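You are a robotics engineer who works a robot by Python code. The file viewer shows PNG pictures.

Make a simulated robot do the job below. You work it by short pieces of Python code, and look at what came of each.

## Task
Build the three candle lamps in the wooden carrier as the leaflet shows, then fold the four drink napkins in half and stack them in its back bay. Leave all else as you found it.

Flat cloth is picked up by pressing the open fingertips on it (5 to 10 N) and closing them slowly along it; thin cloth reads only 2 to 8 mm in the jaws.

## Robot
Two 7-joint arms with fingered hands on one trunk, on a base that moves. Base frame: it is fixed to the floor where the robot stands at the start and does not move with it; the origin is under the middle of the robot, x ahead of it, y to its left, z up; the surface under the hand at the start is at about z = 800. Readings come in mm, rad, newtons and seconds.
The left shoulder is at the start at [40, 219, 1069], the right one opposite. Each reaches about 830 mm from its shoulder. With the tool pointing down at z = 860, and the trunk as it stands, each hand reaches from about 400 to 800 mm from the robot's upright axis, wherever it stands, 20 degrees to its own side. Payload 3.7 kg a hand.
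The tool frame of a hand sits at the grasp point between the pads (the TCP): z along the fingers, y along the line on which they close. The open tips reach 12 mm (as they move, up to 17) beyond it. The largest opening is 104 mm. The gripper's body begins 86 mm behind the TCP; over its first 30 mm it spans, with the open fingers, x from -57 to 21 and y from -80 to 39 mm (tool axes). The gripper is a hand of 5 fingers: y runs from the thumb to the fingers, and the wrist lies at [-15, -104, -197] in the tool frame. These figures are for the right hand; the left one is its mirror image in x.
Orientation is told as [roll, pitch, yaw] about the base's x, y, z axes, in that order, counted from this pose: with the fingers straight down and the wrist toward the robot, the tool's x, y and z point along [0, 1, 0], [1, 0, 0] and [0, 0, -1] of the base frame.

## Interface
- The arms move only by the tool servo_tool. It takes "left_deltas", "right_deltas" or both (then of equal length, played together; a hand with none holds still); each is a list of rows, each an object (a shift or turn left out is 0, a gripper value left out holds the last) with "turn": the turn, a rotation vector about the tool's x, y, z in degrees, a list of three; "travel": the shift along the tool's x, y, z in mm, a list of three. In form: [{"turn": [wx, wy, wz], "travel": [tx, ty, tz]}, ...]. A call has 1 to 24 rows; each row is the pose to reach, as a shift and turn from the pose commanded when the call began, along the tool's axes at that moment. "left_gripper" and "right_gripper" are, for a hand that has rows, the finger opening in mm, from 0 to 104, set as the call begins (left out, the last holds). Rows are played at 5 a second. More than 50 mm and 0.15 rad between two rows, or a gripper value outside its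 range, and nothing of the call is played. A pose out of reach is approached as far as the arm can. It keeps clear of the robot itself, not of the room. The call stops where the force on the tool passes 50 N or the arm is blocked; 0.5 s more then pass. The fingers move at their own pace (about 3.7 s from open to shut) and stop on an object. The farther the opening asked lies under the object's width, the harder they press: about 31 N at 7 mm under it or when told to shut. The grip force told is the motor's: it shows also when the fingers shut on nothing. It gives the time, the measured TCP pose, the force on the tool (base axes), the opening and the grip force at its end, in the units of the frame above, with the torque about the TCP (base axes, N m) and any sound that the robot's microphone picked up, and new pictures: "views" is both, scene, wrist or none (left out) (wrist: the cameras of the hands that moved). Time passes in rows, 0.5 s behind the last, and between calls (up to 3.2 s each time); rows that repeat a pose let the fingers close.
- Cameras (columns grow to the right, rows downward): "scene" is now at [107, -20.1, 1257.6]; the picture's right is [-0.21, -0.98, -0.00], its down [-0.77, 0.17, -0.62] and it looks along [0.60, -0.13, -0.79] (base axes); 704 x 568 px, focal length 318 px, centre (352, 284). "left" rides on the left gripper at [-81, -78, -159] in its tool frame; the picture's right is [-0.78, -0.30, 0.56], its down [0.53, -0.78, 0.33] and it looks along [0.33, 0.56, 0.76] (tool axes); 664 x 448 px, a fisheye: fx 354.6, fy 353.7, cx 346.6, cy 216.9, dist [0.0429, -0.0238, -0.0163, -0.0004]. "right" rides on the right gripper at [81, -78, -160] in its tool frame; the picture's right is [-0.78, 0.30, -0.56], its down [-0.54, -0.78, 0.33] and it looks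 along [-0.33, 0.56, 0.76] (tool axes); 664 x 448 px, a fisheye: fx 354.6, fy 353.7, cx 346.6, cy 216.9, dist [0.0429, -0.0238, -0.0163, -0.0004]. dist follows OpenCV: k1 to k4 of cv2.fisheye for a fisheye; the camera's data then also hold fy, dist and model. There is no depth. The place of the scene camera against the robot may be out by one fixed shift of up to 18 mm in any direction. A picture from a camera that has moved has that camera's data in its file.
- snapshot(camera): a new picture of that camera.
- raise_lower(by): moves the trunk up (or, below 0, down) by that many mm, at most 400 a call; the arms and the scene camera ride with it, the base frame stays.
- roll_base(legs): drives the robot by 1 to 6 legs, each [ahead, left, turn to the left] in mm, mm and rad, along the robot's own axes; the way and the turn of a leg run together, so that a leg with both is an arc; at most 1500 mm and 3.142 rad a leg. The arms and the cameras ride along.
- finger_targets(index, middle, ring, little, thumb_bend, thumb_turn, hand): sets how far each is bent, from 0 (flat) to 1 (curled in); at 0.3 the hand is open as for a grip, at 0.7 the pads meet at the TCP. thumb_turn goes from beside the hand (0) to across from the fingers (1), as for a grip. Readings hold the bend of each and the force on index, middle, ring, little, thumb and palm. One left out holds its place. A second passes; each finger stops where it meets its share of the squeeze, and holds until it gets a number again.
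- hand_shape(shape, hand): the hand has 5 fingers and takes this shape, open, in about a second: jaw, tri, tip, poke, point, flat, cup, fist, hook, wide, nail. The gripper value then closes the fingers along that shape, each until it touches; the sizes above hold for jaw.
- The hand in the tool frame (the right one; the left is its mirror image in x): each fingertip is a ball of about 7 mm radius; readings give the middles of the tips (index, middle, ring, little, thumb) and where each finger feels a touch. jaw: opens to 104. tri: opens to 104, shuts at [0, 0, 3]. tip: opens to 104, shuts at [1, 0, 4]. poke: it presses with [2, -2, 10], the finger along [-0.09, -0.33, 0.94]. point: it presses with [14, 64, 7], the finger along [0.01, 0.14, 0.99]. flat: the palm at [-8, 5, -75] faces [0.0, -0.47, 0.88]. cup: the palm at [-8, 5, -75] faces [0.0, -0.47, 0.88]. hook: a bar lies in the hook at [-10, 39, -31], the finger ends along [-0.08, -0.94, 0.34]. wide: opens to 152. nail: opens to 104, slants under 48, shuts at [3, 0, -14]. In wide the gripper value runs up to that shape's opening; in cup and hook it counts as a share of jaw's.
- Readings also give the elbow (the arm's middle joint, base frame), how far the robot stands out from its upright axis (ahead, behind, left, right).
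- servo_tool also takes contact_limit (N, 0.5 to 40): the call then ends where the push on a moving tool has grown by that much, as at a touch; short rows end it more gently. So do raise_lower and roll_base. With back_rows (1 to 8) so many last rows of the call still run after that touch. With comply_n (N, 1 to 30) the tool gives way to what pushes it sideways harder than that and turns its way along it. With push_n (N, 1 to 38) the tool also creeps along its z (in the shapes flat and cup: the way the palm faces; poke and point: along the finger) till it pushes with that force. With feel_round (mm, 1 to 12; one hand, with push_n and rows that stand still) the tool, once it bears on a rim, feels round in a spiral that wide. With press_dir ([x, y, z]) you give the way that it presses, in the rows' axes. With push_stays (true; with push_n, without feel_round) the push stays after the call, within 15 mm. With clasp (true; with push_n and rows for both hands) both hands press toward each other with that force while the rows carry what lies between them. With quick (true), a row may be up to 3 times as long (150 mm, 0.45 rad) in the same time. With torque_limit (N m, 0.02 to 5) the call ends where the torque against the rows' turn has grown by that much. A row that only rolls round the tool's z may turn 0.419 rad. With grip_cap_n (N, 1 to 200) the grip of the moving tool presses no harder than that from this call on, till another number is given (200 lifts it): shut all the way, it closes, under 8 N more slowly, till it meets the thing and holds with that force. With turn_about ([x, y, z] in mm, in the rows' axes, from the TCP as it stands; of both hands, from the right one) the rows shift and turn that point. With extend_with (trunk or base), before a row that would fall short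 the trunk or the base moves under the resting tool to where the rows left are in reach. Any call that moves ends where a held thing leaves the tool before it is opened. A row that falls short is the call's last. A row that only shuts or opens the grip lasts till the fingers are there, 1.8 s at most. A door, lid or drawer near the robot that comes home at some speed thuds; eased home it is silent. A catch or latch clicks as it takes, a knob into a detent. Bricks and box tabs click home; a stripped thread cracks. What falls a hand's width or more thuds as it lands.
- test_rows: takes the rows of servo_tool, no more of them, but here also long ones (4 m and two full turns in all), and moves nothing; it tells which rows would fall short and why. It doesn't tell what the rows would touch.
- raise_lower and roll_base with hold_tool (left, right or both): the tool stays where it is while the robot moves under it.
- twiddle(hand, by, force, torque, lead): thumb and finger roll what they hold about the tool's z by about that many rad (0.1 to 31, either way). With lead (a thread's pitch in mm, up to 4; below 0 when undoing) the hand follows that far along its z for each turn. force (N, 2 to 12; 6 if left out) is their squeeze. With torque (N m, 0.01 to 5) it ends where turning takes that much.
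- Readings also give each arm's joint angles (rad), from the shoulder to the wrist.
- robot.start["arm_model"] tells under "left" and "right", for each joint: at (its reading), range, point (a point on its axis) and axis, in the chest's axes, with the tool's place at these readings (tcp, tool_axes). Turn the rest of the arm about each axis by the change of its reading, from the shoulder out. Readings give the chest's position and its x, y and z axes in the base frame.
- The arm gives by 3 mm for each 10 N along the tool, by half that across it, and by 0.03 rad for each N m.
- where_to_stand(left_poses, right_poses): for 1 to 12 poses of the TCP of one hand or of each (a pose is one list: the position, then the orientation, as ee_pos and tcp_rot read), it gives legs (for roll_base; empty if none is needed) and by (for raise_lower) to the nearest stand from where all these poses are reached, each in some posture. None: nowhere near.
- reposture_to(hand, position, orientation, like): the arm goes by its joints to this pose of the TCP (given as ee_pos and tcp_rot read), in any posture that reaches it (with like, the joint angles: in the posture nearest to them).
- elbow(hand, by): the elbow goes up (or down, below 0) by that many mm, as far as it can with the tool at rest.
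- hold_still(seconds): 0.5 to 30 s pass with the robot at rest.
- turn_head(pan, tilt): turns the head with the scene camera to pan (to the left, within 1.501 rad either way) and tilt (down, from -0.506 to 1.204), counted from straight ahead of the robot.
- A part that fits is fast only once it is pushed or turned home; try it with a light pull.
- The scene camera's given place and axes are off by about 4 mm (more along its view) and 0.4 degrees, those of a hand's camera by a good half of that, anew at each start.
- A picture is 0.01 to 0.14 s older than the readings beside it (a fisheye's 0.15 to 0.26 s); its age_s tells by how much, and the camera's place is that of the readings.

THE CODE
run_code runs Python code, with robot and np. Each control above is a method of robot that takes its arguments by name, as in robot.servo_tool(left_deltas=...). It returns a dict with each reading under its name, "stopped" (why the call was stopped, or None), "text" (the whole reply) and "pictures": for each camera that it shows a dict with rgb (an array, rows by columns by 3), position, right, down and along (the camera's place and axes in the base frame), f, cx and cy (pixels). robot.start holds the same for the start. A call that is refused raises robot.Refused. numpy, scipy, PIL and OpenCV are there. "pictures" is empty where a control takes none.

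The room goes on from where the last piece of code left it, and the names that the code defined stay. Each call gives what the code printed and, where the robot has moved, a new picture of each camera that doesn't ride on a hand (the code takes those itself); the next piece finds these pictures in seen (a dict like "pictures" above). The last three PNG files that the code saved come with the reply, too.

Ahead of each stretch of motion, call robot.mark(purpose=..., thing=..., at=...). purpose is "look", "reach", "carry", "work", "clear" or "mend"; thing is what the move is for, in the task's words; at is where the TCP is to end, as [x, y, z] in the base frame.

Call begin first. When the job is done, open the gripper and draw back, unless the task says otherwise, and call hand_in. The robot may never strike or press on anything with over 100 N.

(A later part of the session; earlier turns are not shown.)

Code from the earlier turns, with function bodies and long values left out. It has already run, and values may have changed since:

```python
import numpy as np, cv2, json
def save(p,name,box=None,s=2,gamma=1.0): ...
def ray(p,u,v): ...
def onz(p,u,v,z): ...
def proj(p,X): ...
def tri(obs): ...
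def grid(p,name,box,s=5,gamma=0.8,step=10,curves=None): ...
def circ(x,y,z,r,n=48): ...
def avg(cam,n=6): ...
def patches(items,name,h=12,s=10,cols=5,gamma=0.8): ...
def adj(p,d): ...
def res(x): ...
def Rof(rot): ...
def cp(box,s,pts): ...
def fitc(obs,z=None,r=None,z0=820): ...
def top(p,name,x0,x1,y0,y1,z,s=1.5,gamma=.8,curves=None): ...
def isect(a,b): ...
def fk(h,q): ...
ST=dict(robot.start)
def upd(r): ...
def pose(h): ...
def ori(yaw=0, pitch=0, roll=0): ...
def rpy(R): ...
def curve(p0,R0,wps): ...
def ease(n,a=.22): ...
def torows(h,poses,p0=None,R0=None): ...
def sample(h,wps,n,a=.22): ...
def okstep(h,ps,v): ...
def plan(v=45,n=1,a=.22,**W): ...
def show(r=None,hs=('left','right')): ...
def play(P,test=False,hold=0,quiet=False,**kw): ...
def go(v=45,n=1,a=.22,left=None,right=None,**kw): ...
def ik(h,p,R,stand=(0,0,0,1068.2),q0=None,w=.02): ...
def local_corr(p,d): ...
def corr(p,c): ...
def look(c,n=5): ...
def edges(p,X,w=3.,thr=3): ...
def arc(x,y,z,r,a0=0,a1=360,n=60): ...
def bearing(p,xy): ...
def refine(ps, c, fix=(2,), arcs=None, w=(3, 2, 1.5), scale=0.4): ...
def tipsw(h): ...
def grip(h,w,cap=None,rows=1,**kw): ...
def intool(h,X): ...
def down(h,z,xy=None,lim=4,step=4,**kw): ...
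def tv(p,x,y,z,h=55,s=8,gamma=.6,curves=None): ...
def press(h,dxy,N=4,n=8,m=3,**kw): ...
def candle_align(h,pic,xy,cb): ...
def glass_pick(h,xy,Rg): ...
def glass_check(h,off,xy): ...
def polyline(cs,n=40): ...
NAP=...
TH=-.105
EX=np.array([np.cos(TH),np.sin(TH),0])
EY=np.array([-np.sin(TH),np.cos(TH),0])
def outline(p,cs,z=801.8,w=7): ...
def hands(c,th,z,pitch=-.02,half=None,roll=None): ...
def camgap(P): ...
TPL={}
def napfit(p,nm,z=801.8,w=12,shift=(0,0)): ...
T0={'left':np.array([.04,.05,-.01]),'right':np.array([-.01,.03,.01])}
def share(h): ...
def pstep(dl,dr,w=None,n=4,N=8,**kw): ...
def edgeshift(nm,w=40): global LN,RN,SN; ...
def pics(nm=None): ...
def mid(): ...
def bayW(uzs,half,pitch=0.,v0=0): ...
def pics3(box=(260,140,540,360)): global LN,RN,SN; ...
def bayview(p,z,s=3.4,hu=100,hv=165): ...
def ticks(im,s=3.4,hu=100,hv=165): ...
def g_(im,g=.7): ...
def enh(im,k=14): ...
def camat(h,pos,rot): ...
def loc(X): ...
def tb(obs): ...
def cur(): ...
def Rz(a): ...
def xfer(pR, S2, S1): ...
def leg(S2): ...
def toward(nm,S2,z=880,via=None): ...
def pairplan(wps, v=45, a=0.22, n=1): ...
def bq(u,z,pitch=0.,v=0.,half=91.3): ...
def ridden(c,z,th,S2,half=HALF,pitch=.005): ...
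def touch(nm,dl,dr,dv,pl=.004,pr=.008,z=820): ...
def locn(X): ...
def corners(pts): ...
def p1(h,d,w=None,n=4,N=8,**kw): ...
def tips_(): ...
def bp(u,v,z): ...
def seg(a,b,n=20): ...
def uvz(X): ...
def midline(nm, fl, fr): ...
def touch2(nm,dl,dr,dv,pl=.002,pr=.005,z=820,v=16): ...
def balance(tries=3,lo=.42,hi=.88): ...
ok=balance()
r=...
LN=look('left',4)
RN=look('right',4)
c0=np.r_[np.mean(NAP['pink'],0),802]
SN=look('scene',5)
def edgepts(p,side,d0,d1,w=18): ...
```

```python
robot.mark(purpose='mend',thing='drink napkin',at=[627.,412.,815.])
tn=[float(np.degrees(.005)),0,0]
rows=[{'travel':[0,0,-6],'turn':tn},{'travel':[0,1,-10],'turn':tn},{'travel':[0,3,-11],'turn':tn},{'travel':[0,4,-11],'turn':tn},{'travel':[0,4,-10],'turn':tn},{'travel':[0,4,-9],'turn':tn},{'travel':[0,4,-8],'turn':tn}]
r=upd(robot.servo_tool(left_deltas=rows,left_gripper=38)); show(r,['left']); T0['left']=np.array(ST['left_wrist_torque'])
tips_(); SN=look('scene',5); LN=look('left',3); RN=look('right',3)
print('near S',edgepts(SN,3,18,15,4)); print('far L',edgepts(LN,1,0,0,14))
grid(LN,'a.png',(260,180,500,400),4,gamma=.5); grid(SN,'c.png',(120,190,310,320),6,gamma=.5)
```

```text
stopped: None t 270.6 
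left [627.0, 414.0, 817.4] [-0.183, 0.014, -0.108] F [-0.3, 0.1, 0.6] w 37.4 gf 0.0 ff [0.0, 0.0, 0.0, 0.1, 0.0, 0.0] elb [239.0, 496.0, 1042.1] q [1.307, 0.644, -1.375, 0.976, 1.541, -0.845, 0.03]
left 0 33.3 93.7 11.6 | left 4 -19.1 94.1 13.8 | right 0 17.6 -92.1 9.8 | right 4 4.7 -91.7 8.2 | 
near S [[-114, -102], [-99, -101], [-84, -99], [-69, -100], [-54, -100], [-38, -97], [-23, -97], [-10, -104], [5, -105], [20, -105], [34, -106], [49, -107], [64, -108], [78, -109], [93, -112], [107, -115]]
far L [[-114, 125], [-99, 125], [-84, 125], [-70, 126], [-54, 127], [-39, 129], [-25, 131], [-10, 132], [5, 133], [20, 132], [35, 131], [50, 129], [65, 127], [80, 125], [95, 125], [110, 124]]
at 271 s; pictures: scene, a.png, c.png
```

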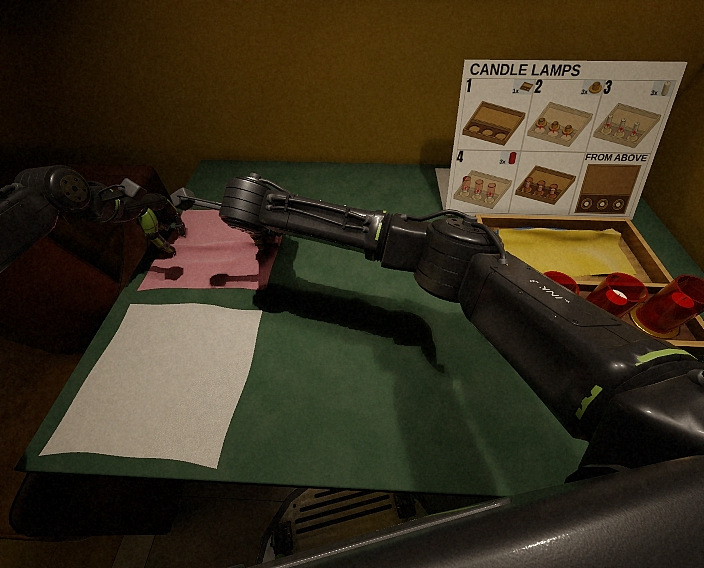

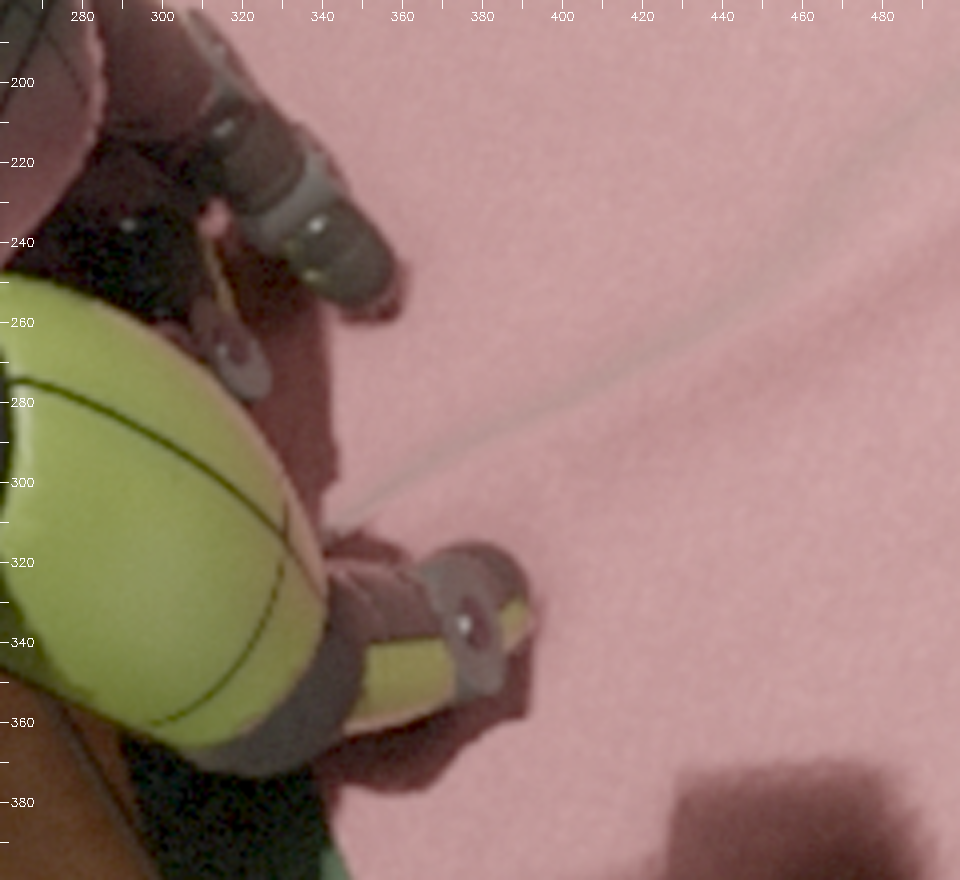

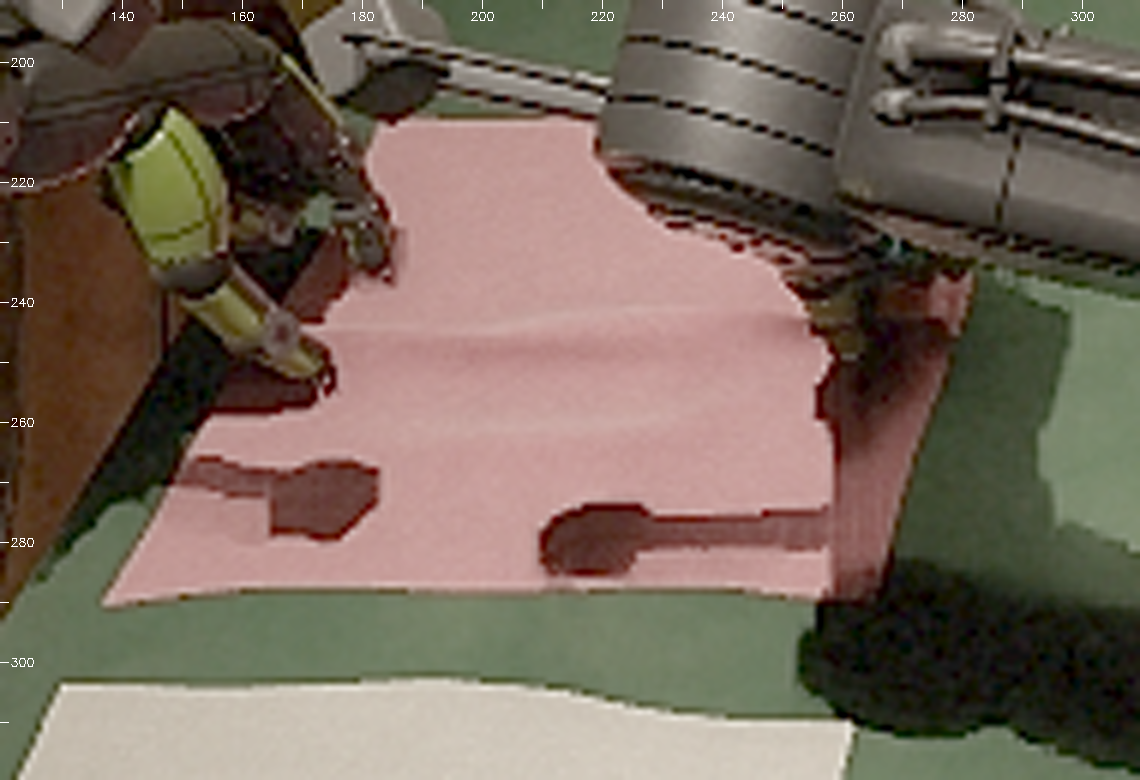

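```python
r=p1('left',0,n=5,N=9.5)
for k in range(3):
    s=share('left')[0]
    if .3<s<.65: break
    r=p1('left',float(np.clip((s-.48)*.022,-.009,.009)),n=2,N=9.5)
if .3<share('left')[0]<.65:
    r=p1('left',0,w=0,n=9,N=9.5)
tips_(); SN=look('scene',5); LN=look('left',3); RN=look('right',3)
print('near S',edgepts(SN,3,22,22,4)); print('far L',edgepts(LN,1,-3,-10,18))
grid(LN,'a.png',(260,180,500,400),4,gamma=.5); grid(RN,'b.png',(0,0,464,448),2,gamma=.6); grid(SN,'c.png',(120,190,310,320),6,gamma=.5)
```

```text
t 272.1 None
  left [628.2, 412.2, 814.9] [-0.185, 0.003, -0.105] F [-0.7, 1.4, 9.8] T [0.02, 0.14, -0.05] w 36.5 share [ 0.76 -0.8 ] tips [-0.3, 25.3, 3.8] [0.0, -25.7, 2.9] 0.2 2.2
t 272.8 None
  left [628.4, 412.4, 815.0] [-0.183, 0.001, -0.105] F [-1.6, 1.5, 10.0] T [0.03, -0.17, 0.04] w 36.3 share [ 0.13 -1.7 ] tips [-0.3, 25.3, 3.8] [0.5, -27.0, 3.1] 1.1 0.0
t 273.4 None
  left [627.7, 412.6, 814.8] [-0.183, 0.005, -0.105] F [-2.5, 2.2, 10.2] T [-0.02, -0.04, 0.01] w 38.9 share [ 0.35 -2.7 ] tips [-0.2, 25.7, 3.6] [0.5, -27.0, 3.1] 1.0 0.5
t 276.6 None
  left [627.7, 410.0, 812.9] [-0.187, 0.007, -0.108] F [0.2, -0.8, 9.9] T [-0.02, 0.05, -0.03] w 11.4 share [0.96 0.3 ] tips [-0.7, 7.7, 1.9] [-1.4, -5.4, 0.1] 0.2 0.0
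left 0 16.7 89.1 9.1 | left 4 3.6 88.8 11.1 | right 0 17.5 -92.2 9.8 | right 4 4.6 -91.8 8.2 | 
near S [[-115, -102], [-100, -100], [-85, -99], [-70, -97], [-54, -96], [-40, -100], [-26, -101], [-9, -97], [6, -97], [21, -96], [36, -96], [67, -93], [82, -94], [98, -95], [113, -96]]
far L [[-117, 127], [-101, 127], [-86, 126], [-71, 126], [-56, 126], [-41, 128], [-26, 129], [-10, 130], [5, 130], [20, 130], [35, 128], [50, 125], [65, 122], [80, 119], [95, 117], [110, 116]]
at 277 s; pictures: scene, a.png, b.png, c.png
```

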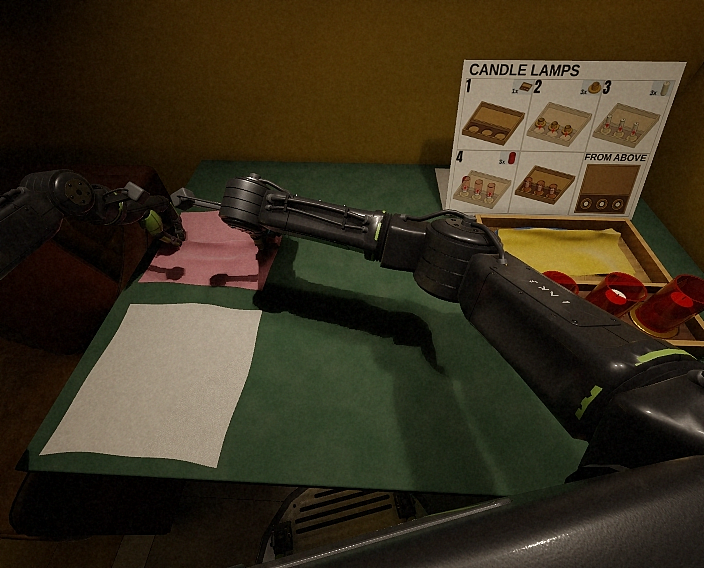

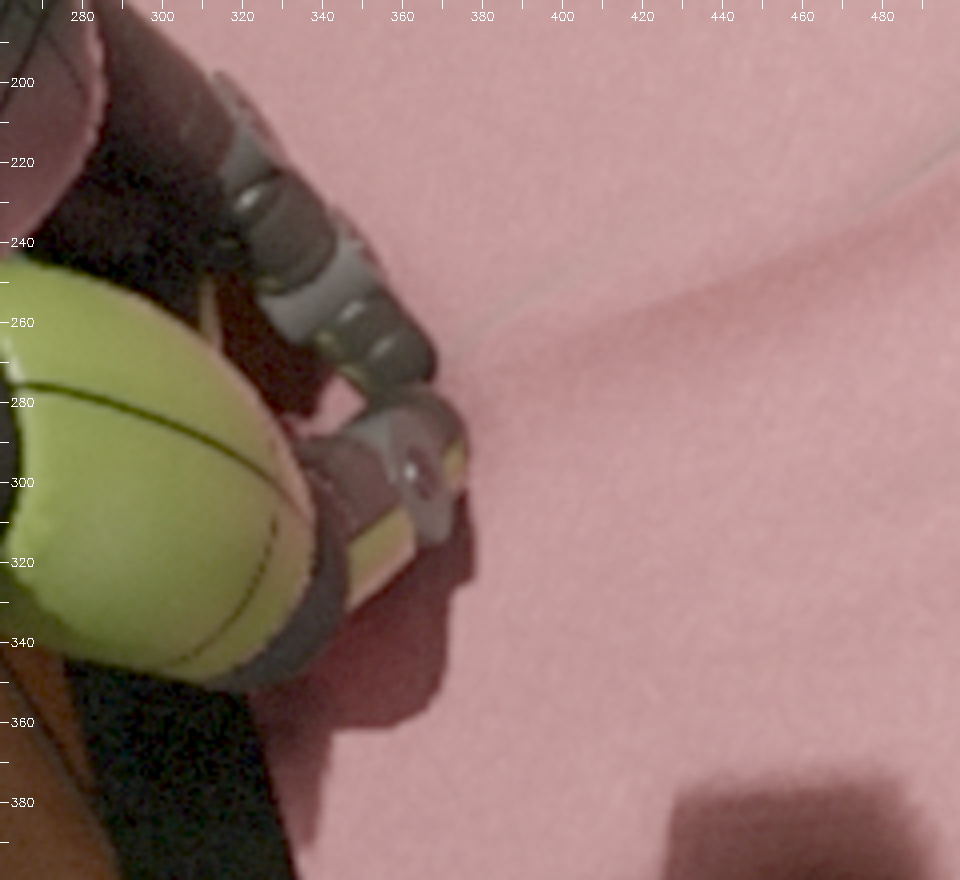

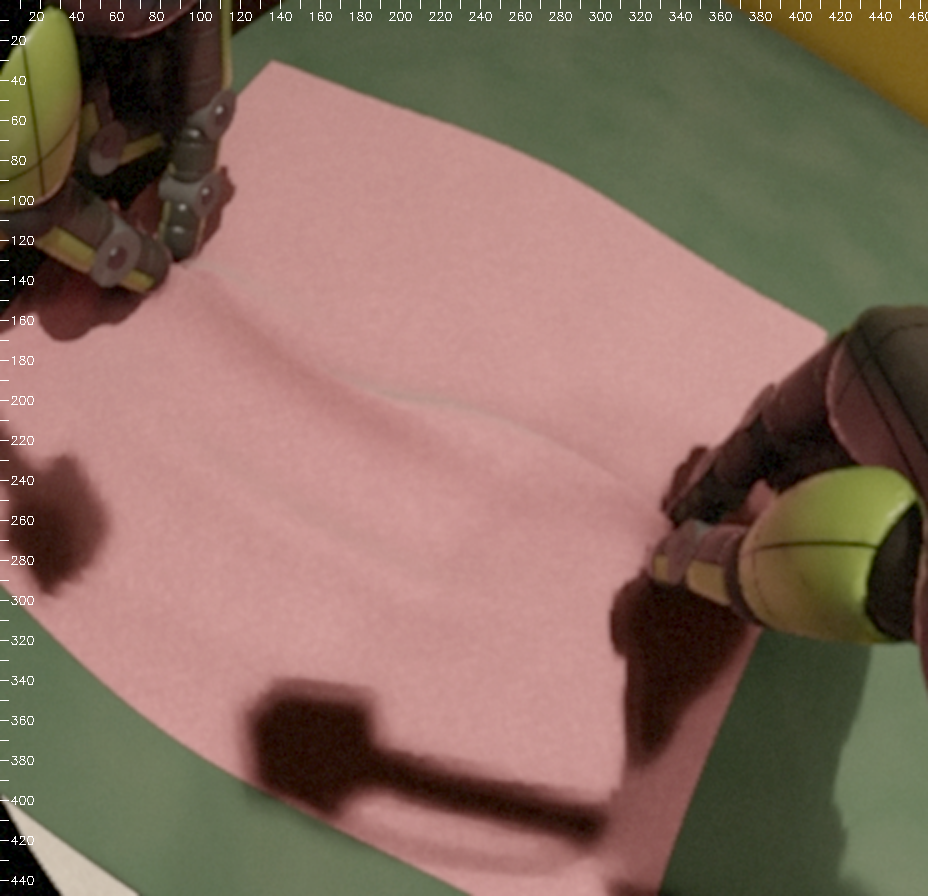

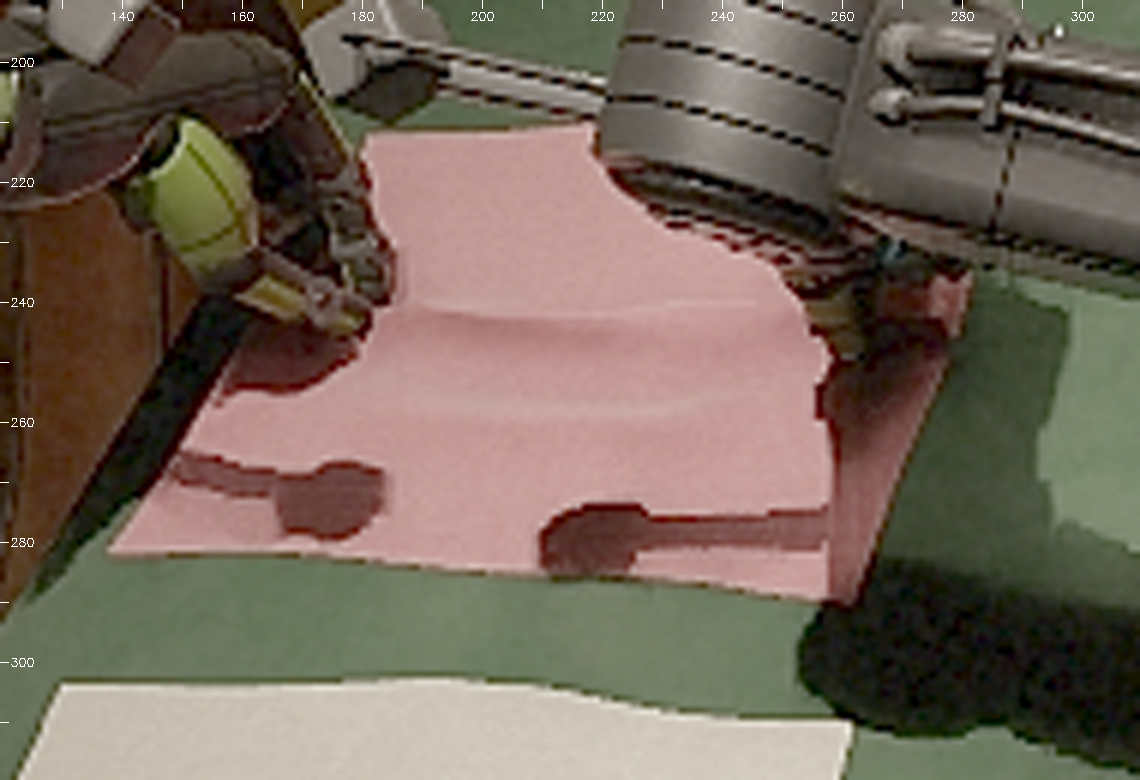

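```python
pl,Rl=pose('left'); pr,Rr=pose('right')
robot.mark(purpose='carry',thing='drink napkin',at=[float(pl[0]),float(pl[1]),840.])
r=go(v=9,left=[(pl+[0,0,30],Rl)],right=[(pr+[0,0,29],Rr)])
tips_(); SN=look('scene',4); LN=look('left',3); RN=look('right',3); pics(); grid(SN,'c.png',(120,190,310,320),6,gamma=.5)
```

```text
stopped: stopped in row 4 (left hand): the held thing left the tool; the commanded pose is now the measured one t 278.1 
left [627.3, 410.9, 835.8] [-0.183, 0.016, -0.108] F [0.2, 0.0, -0.1] w 0.0 gf 2.8 ff [0.0, 0.1, 0.0, 0.0, 0.1, 0.0] elb [237.9, 500.1, 1049.3] q [1.332, 0.66, -1.361, 1.018, 1.52, -0.881, 0.068]
right [604.2, 227.0, 839.2] [0.181, -0.004, -0.106] F [0.0, 0.3, 0.0] w 2.4 gf 15.0 ff [0.0, 0.0, 0.0, 0.0, 0.0, 0.0] elb [385.9, -87.1, 1005.0] q [1.225, 0.017, -1.276, 1.185, 0.531, -1.403, 1.449]
left 0 15.7 90.1 29.1 | left 4 2.8 90.1 31.7 | right 0 19.5 -93.8 34.3 | right 4 6.6 -93.4 32.7 |
at 278 s; pictures: scene, a.png, b.png, c.png
```

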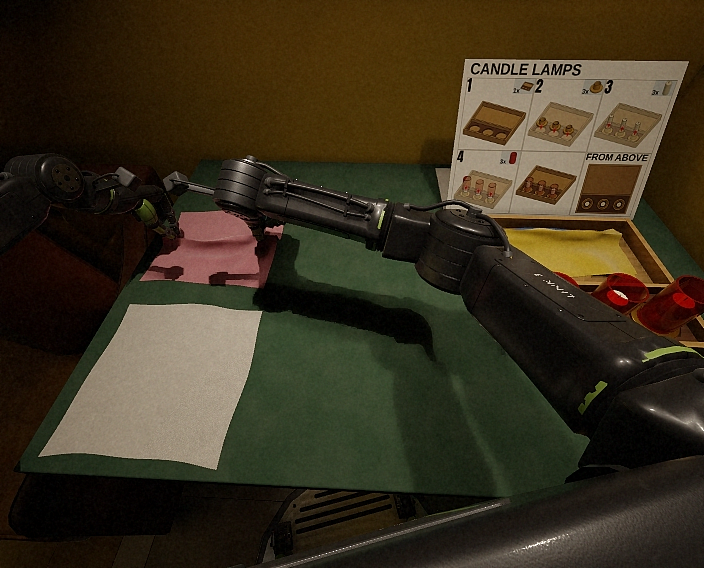

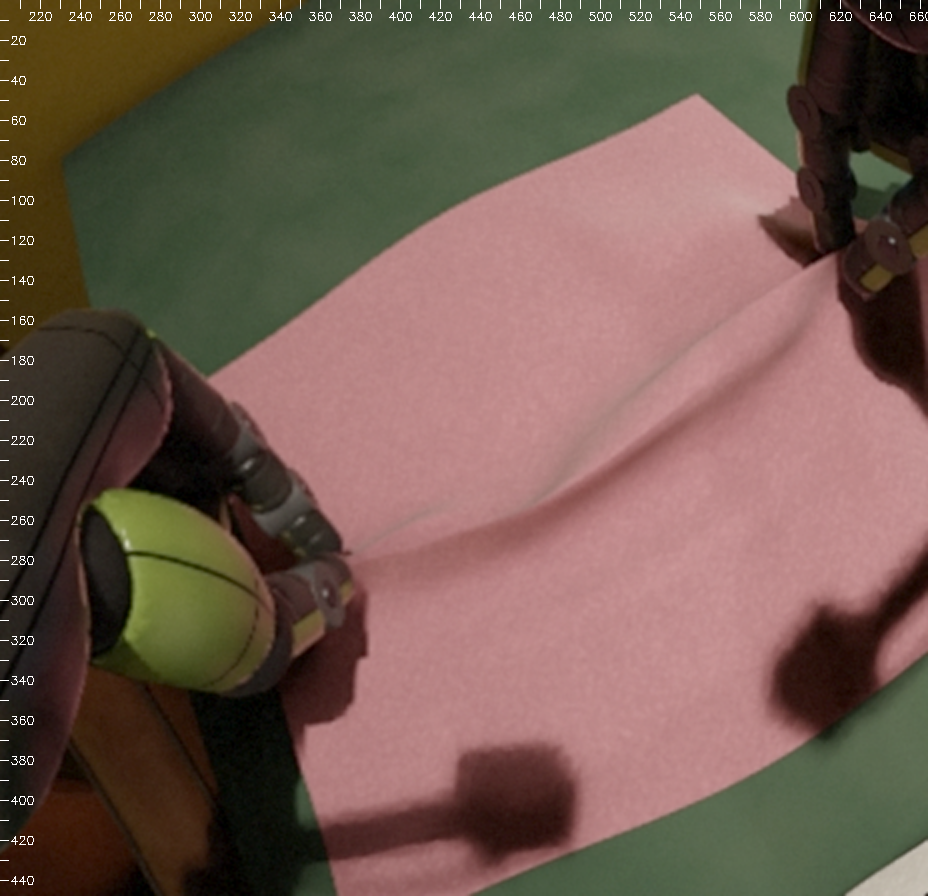

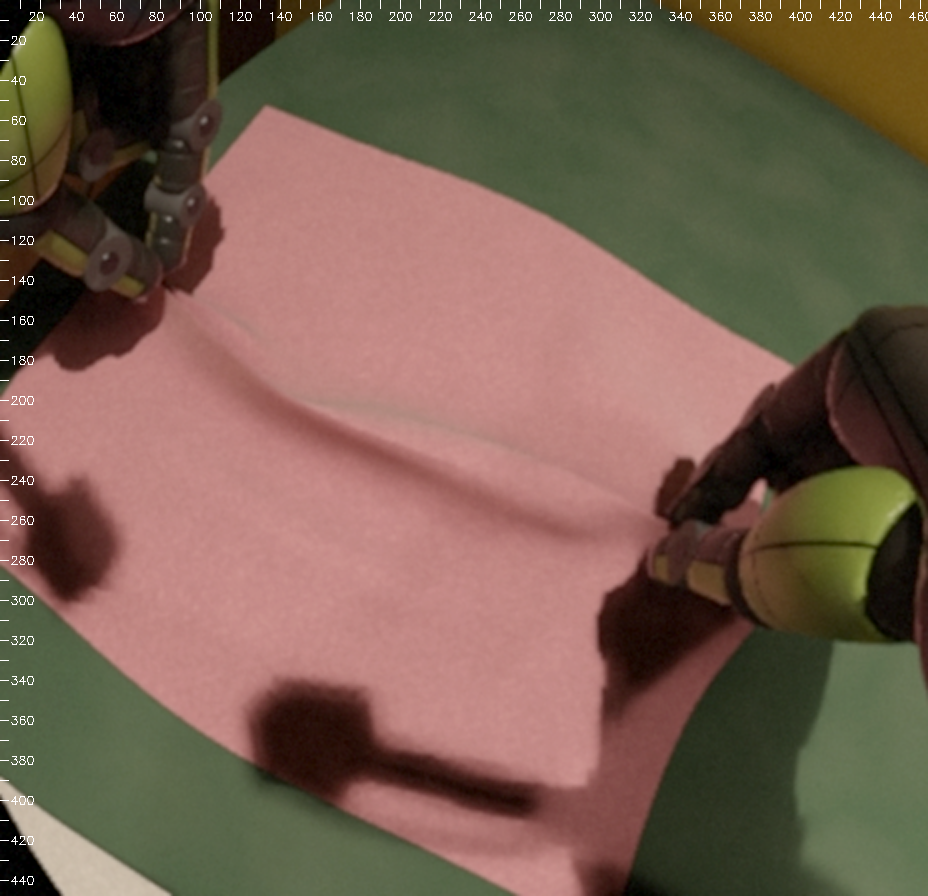

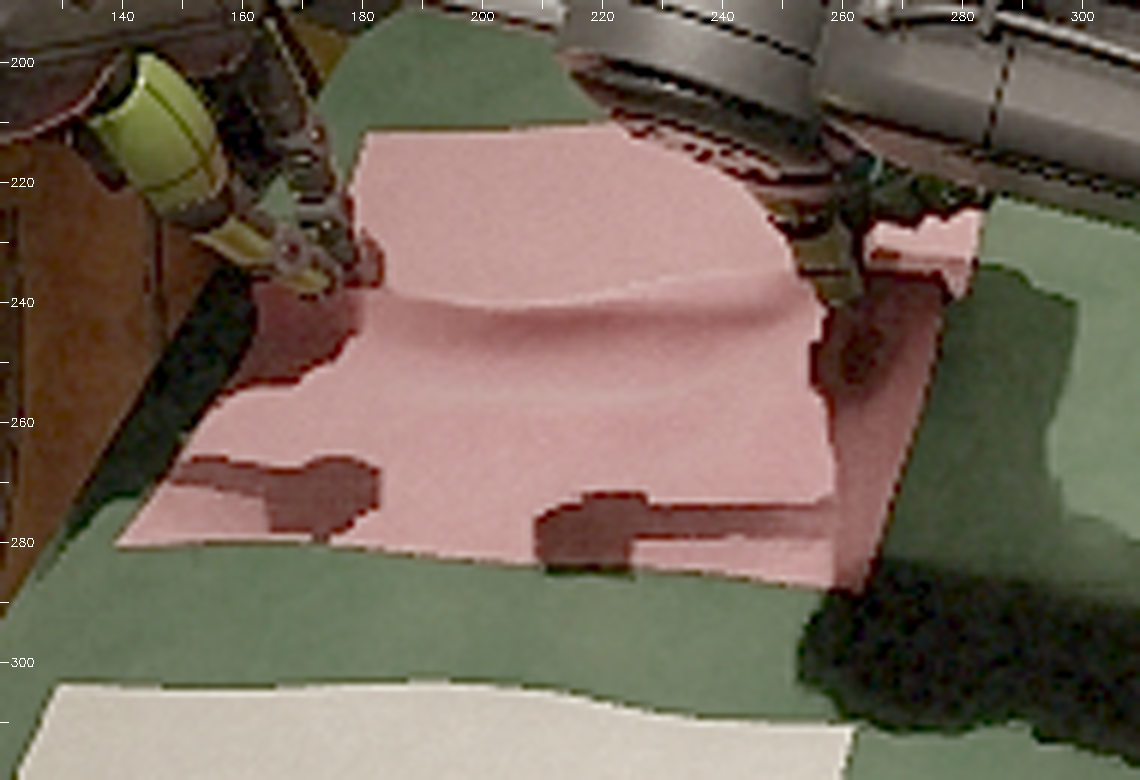

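```python
SN=look('scene',6); LN=look('left',6); RN=look('right',6)
rr=robot.snapshot(camera='left'); print({k:v for k,v in rr.items() if k not in('pictures','text')})
grid(LN,'a.png',(300,220,460,360),6,gamma=.5); grid(RN,'b.png',(20,90,180,230),6,gamma=.5); grid(SN,'c.png',(135,205,215,285),12,gamma=.5)
print('near S',edgepts(SN,3,26,30,4)); print('far L',edgepts(LN,1,-6,-10,18)); print('far R',edgepts(RN,1,-6,-10,18))
```

```text
{'stopped': None, 'taken': ''}
near S [[-115, -96], [-100, -95], [-85, -93], [-70, -92], [-55, -92], [-41, -96], [-26, -97], [-10, -93], [6, -91], [20, -91], [35, -90], [51, -89], [67, -85], [81, -88], [97, -89], [111, -92]]
far L [[-117, 127], [-102, 126], [-87, 126], [-72, 126], [-57, 128], [-42, 129], [-26, 131], [-11, 132], [5, 132], [20, 130], [35, 128], [50, 125], [65, 122], [80, 120], [95, 118], [110, 117]]
far R [[-116, 125], [-101, 125], [-85, 125], [-70, 125], [-55, 127], [-40, 129], [-25, 130], [-10, 131], [6, 131], [21, 129], [36, 127], [51, 124], [66, 122], [81, 120], [95, 118], [110, 117]]
at 278 s; pictures: a.png, b.png, c.png
```

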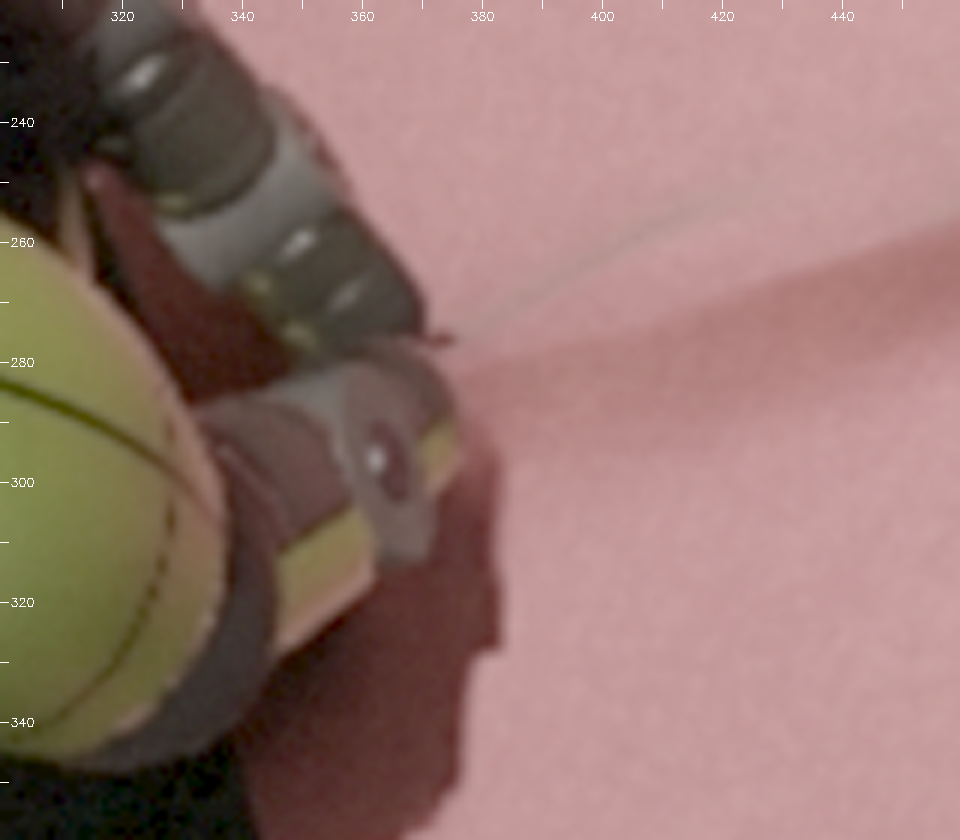

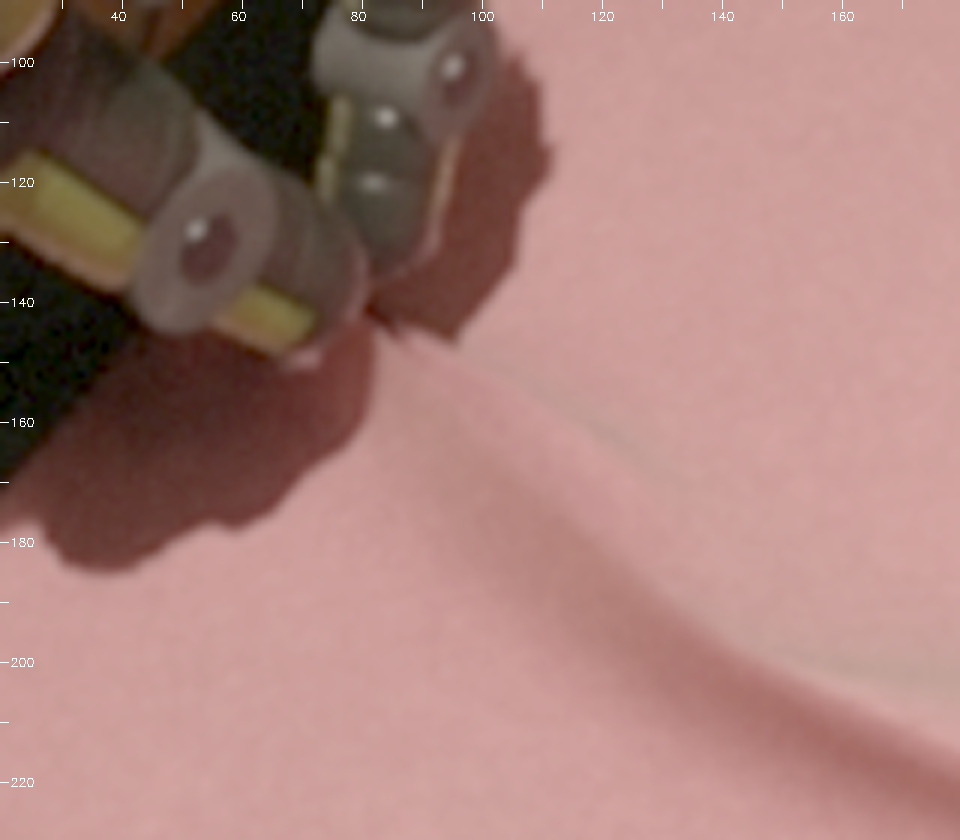

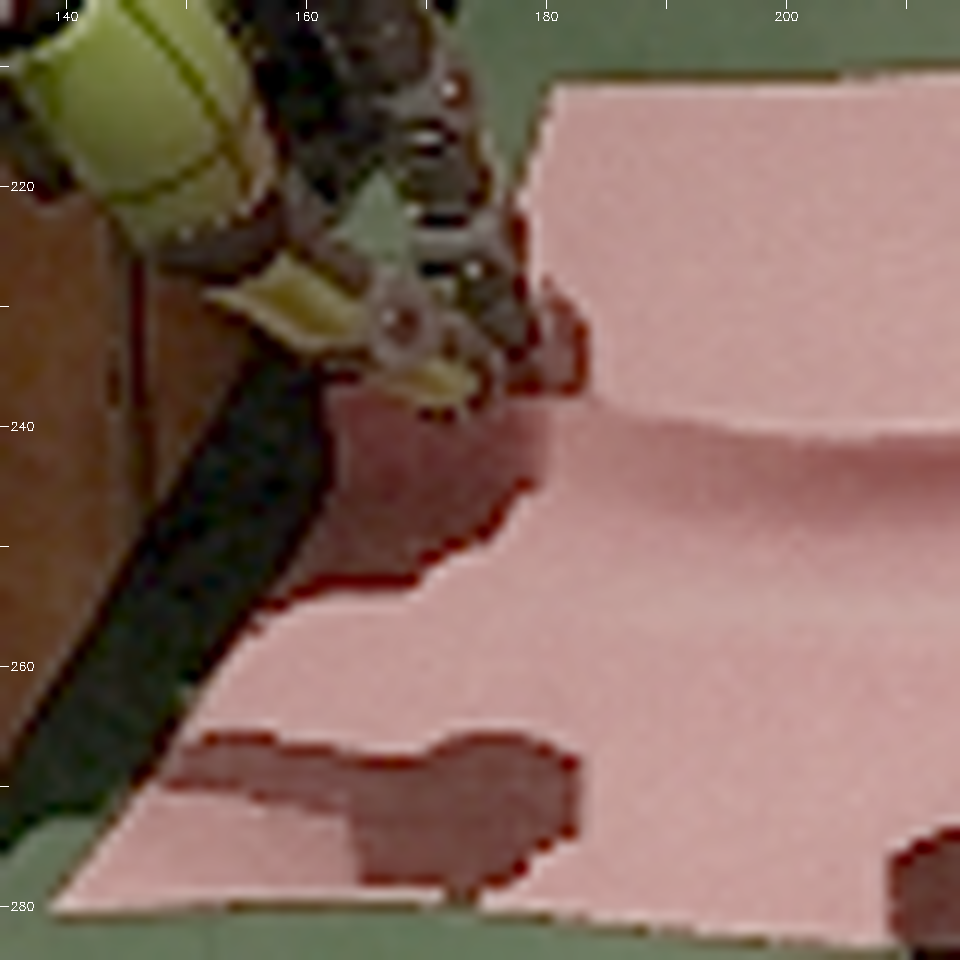

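```python
X,e=tri([(LN,374,277),(RN,86,145)]); print((X-c0)@EX,(X-c0)@EY,X[2],e)
X,e=tri([(LN,374,277),(RN,86,145),(SN,181,237)]); print((X-c0)@EX,(X-c0)@EY,X[2],e)
X,e=tri([(LN,376,277),(SN,183,237.5)]); print((X-c0)@EX,(X-c0)@EY,X[2],e)
p,R=pose('left'); print((p-c0)@EX,(p-c0)@EY,p[2])
```

```text
16.09787335245348 85.30699545481816 814.3 [0. 0.]
17.129165978404647 84.10848157519115 813.9 [1.5 1.6 3.1]
20.903114912520017 83.60122479338433 807.5 [3.2 3.2]
8.55462807210102 91.04802764776409 835.8
at 278 s; pictures: none, as the robot has not moved
```

```python
cl=np.array([(376,281),(400,276),(420,271),(440,264),(460,256)],float); cr=np.array([(85,148),(100,166),(120,184),(140,197),(160,207),(175,214)],float)
cs=np.array([(176,237.7),(181,238),(186,238.7),(195,240),(205,241)],float)
for u,v in cs:
    out=[]
    for p_,cv in((LN,cl),(RN,cr)):
        zs=np.arange(802,845,.25); Xs=np.array([onz(SN,u,v,z) for z in zs]); uv=proj(p_,Xs)
        dd=uv[:,1]-np.interp(uv[:,0],cv[:,0],cv[:,1]); i=np.abs(dd).argmin(); X=Xs[i]-c0; out.append((round(X@EX,1),round(X@EY,1),zs[i]))
    print(u,out)
```

```text
176.0 [(np.float64(17.6), np.float64(92.6), np.float64(812.25)), (np.float64(7.4), np.float64(83.8), np.float64(822.5))]
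181.0 [(np.float64(6.7), np.float64(72.6), np.float64(823.0)), (np.float64(10.2), np.float64(75.5), np.float64(819.5))]
186.0 [(np.float64(2.4), np.float64(58.9), np.float64(826.0)), (np.float64(5.1), np.float64(61.1), np.float64(823.25))]
195.0 [(np.float64(-0.5), np.float64(38.6), np.float64(826.25)), (np.float64(1.2), np.float64(40.0), np.float64(824.5))]
205.0 [(np.float64(-20.1), np.float64(3.6), np.float64(844.75)), (np.float64(2.1), np.float64(20.0), np.float64(822.0))]
at 278 s; pictures: none, as the robot has not moved
```

```python
p,R=pose('left'); tg=c0+9.5*EX+92.5*EY; tg[2]=817; Rt=ori(TH,.012,-.18)
robot.mark(purpose='mend',thing='drink napkin',at=[float(tg[0]),float(tg[1]),815.])
ps=[(p+(tg-p)*u,Rt) for u in(0.02,.08,.2,.42,.68,.9,1)]
r=play({'left':ps},left_gripper=28); T0['left']=np.array(ST['left_wrist_torque'])
r=p1('left',0,n=3,N=4)
tips_(); LN=look('left',3); RN=look('right',3); SN=look('scene',4)
grid(LN,'a.png',(300,220,460,360),6,gamma=.5); grid(RN,'b.png',(20,90,180,230),6,gamma=.5); grid(SN,'c.png',(135,205,215,285),10,gamma=.5)
```

```text
stopped: None t 279.8 
left [628.3, 412.4, 817.4] [-0.185, 0.016, -0.108] F [0.2, 0.3, 0.5] w 29.9 gf 0.0 ff [0.0, 0.0, 0.0, 0.0, 0.0, 0.0] elb [239.0, 496.1, 1040.1] q [1.299, 0.646, -1.354, 0.986, 1.522, -0.853, 0.04]
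t 280.9 None
  left [628.7, 411.4, 814.7] [-0.183, 0.011, -0.107] F [0.3, 1.1, 4.2] T [0.02, -0.03, 0.01] w 30.4 share [0.06 0.2 ] tips [0.0, 20.3, 3.6] [-0.3, -22.2, 2.9] 0.0 0.0
left 0 30.2 91.0 8.9 | left 4 -12.3 90.9 10.1 | right 0 18.9 -93.7 34.3 | right 4 6.1 -93.3 32.7 |
at 281 s; pictures: scene, a.png, b.png, c.png
```

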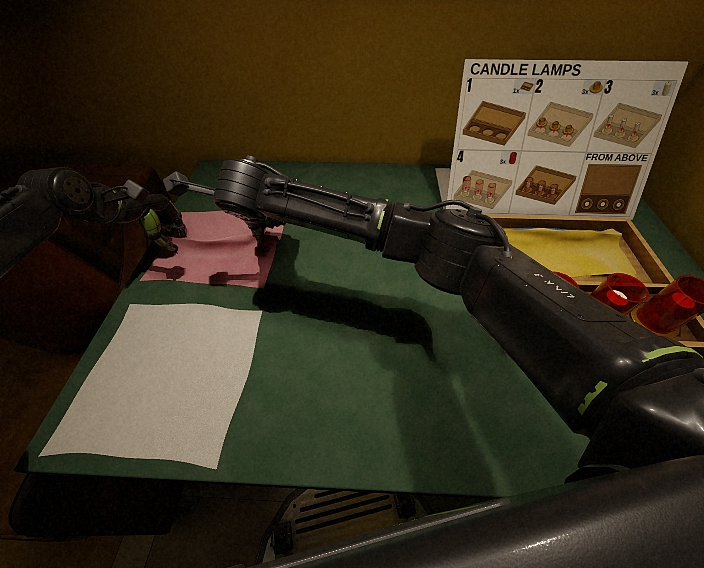

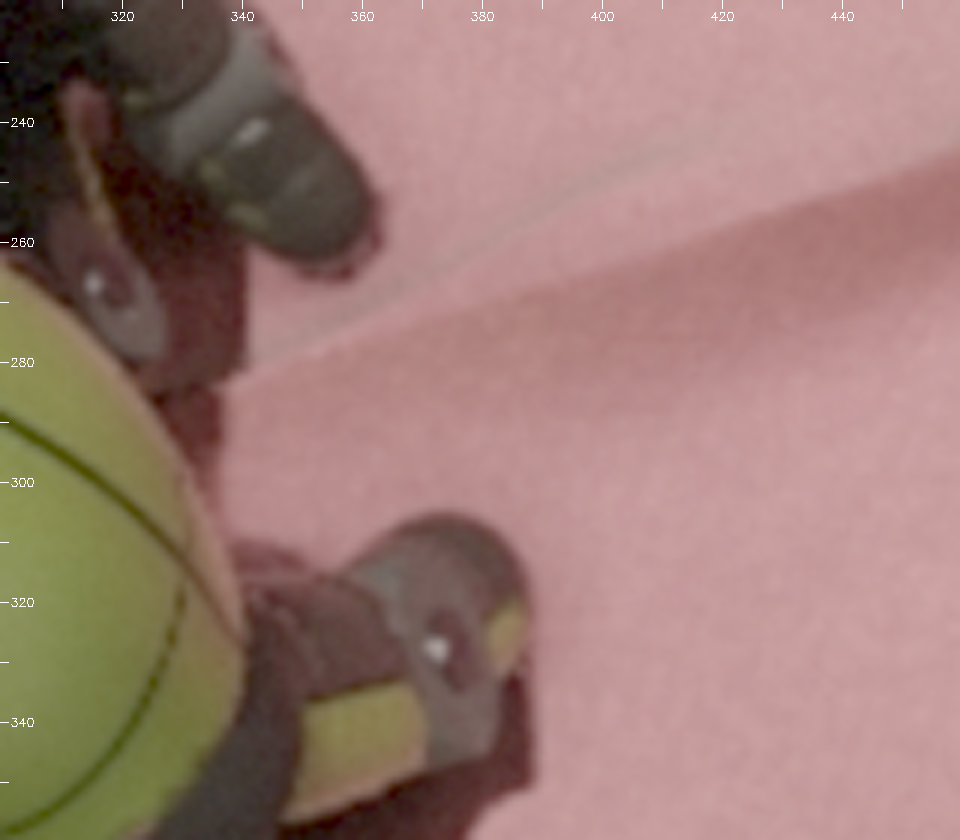

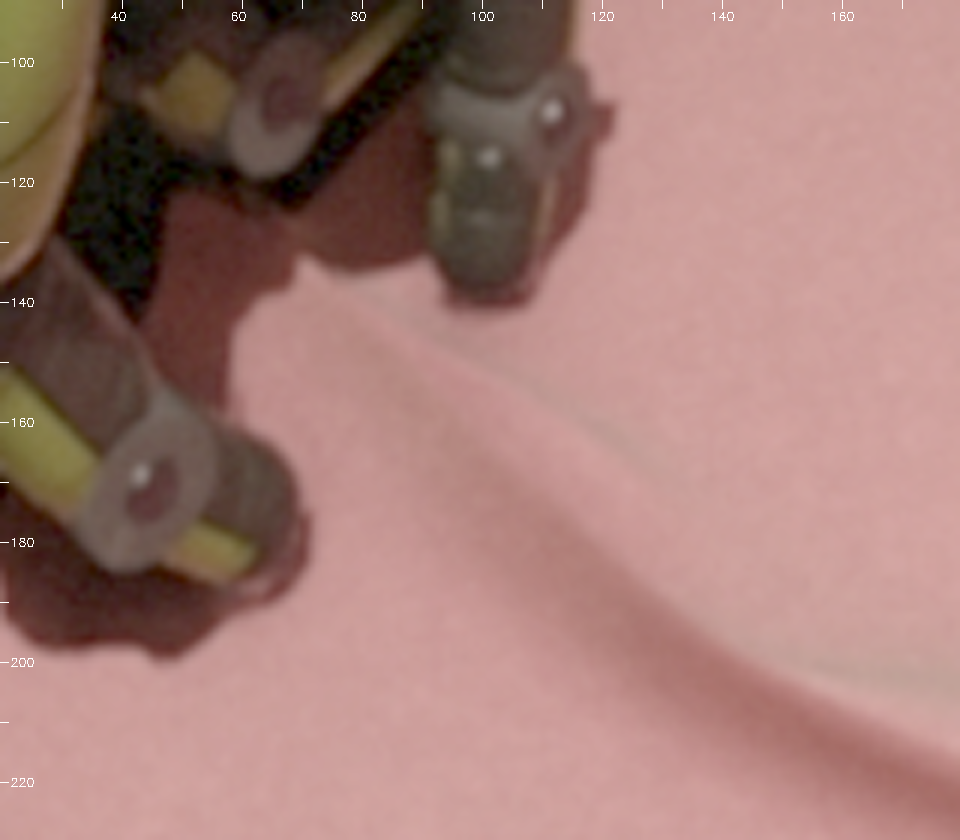

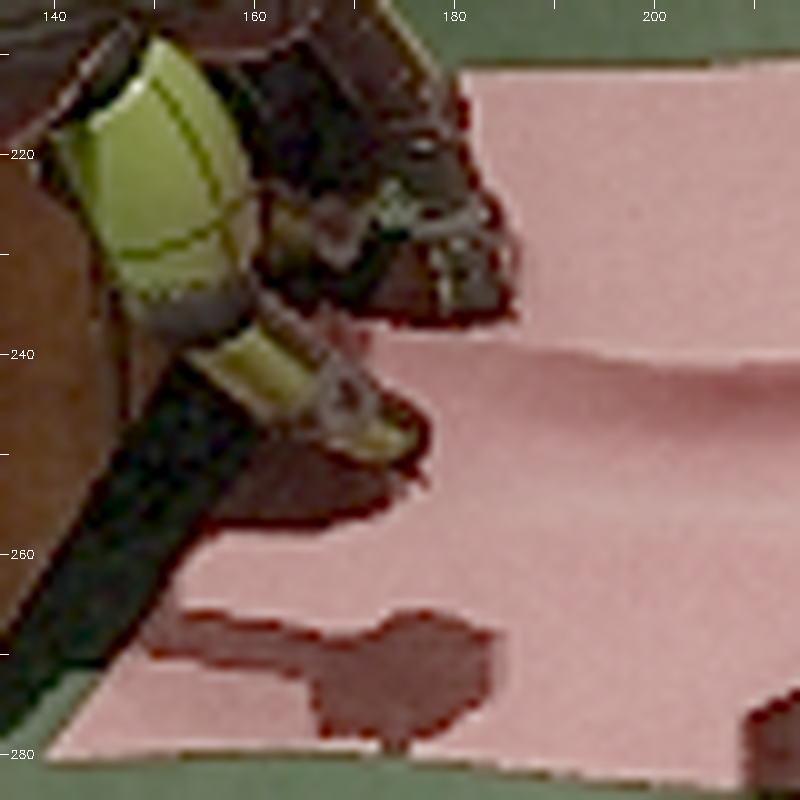

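```python
r=p1('left',-.006,w=0,n=8,N=4)
tips_(); LN=look('left',3); RN=look('right',3); SN=look('scene',4); show(None,['left'])
print('near S',edgepts(SN,3,26,36,4)); print('far L',edgepts(LN,1,-6,-14,18))
grid(LN,'a.png',(300,220,460,360),6,gamma=.5); grid(RN,'b.png',(20,90,180,230),6,gamma=.5)
```

```text
t 282.7 None
  left [628.4, 411.5, 812.9] [-0.178, 0.007, -0.105] F [-0.9, 1.0, 4.1] T [0.04, 0.07, -0.01] w 9.9 share [ 0.76 -1.  ] tips [-5.8, 7.3, 1.8] [-2.6, -6.8, 0.6] 0.0 0.5
left 0 16.9 85.7 10.1 | left 4 2.8 89.1 10.8 | right 0 18.9 -93.4 34.1 | right 4 6.0 -93.0 32.5 | 
left [628.4, 411.5, 812.9] [-0.178, 0.007, -0.105] F [-0.9, 1.0, 4.1] w 9.9 gf 14.6 ff [0.0, 0.1, 0.0, 0.0, 0.5, 0.0] elb [238.0, 496.1, 1036.8] q [1.29, 0.644, -1.356, 0.991, 1.506, -0.836, 0.049]
near S [[-115, -96], [-100, -94], [-85, -93], [-70, -91], [-55, -90], [-42, -96], [-27, -97], [-9, -88], [5, -89], [21, -87], [36, -86], [50, -87], [65, -86], [81, -83], [97, -84], [111, -86]]
far L [[-116, 123], [-101, 123], [-86, 121], [-71, 121], [-55, 121], [-40, 122], [-25, 122], [-10, 123], [5, 122], [20, 120], [35, 118], [50, 114], [64, 111], [79, 107], [93, 104], [108, 102]]
at 283 s; pictures: scene, a.png, b.png
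```

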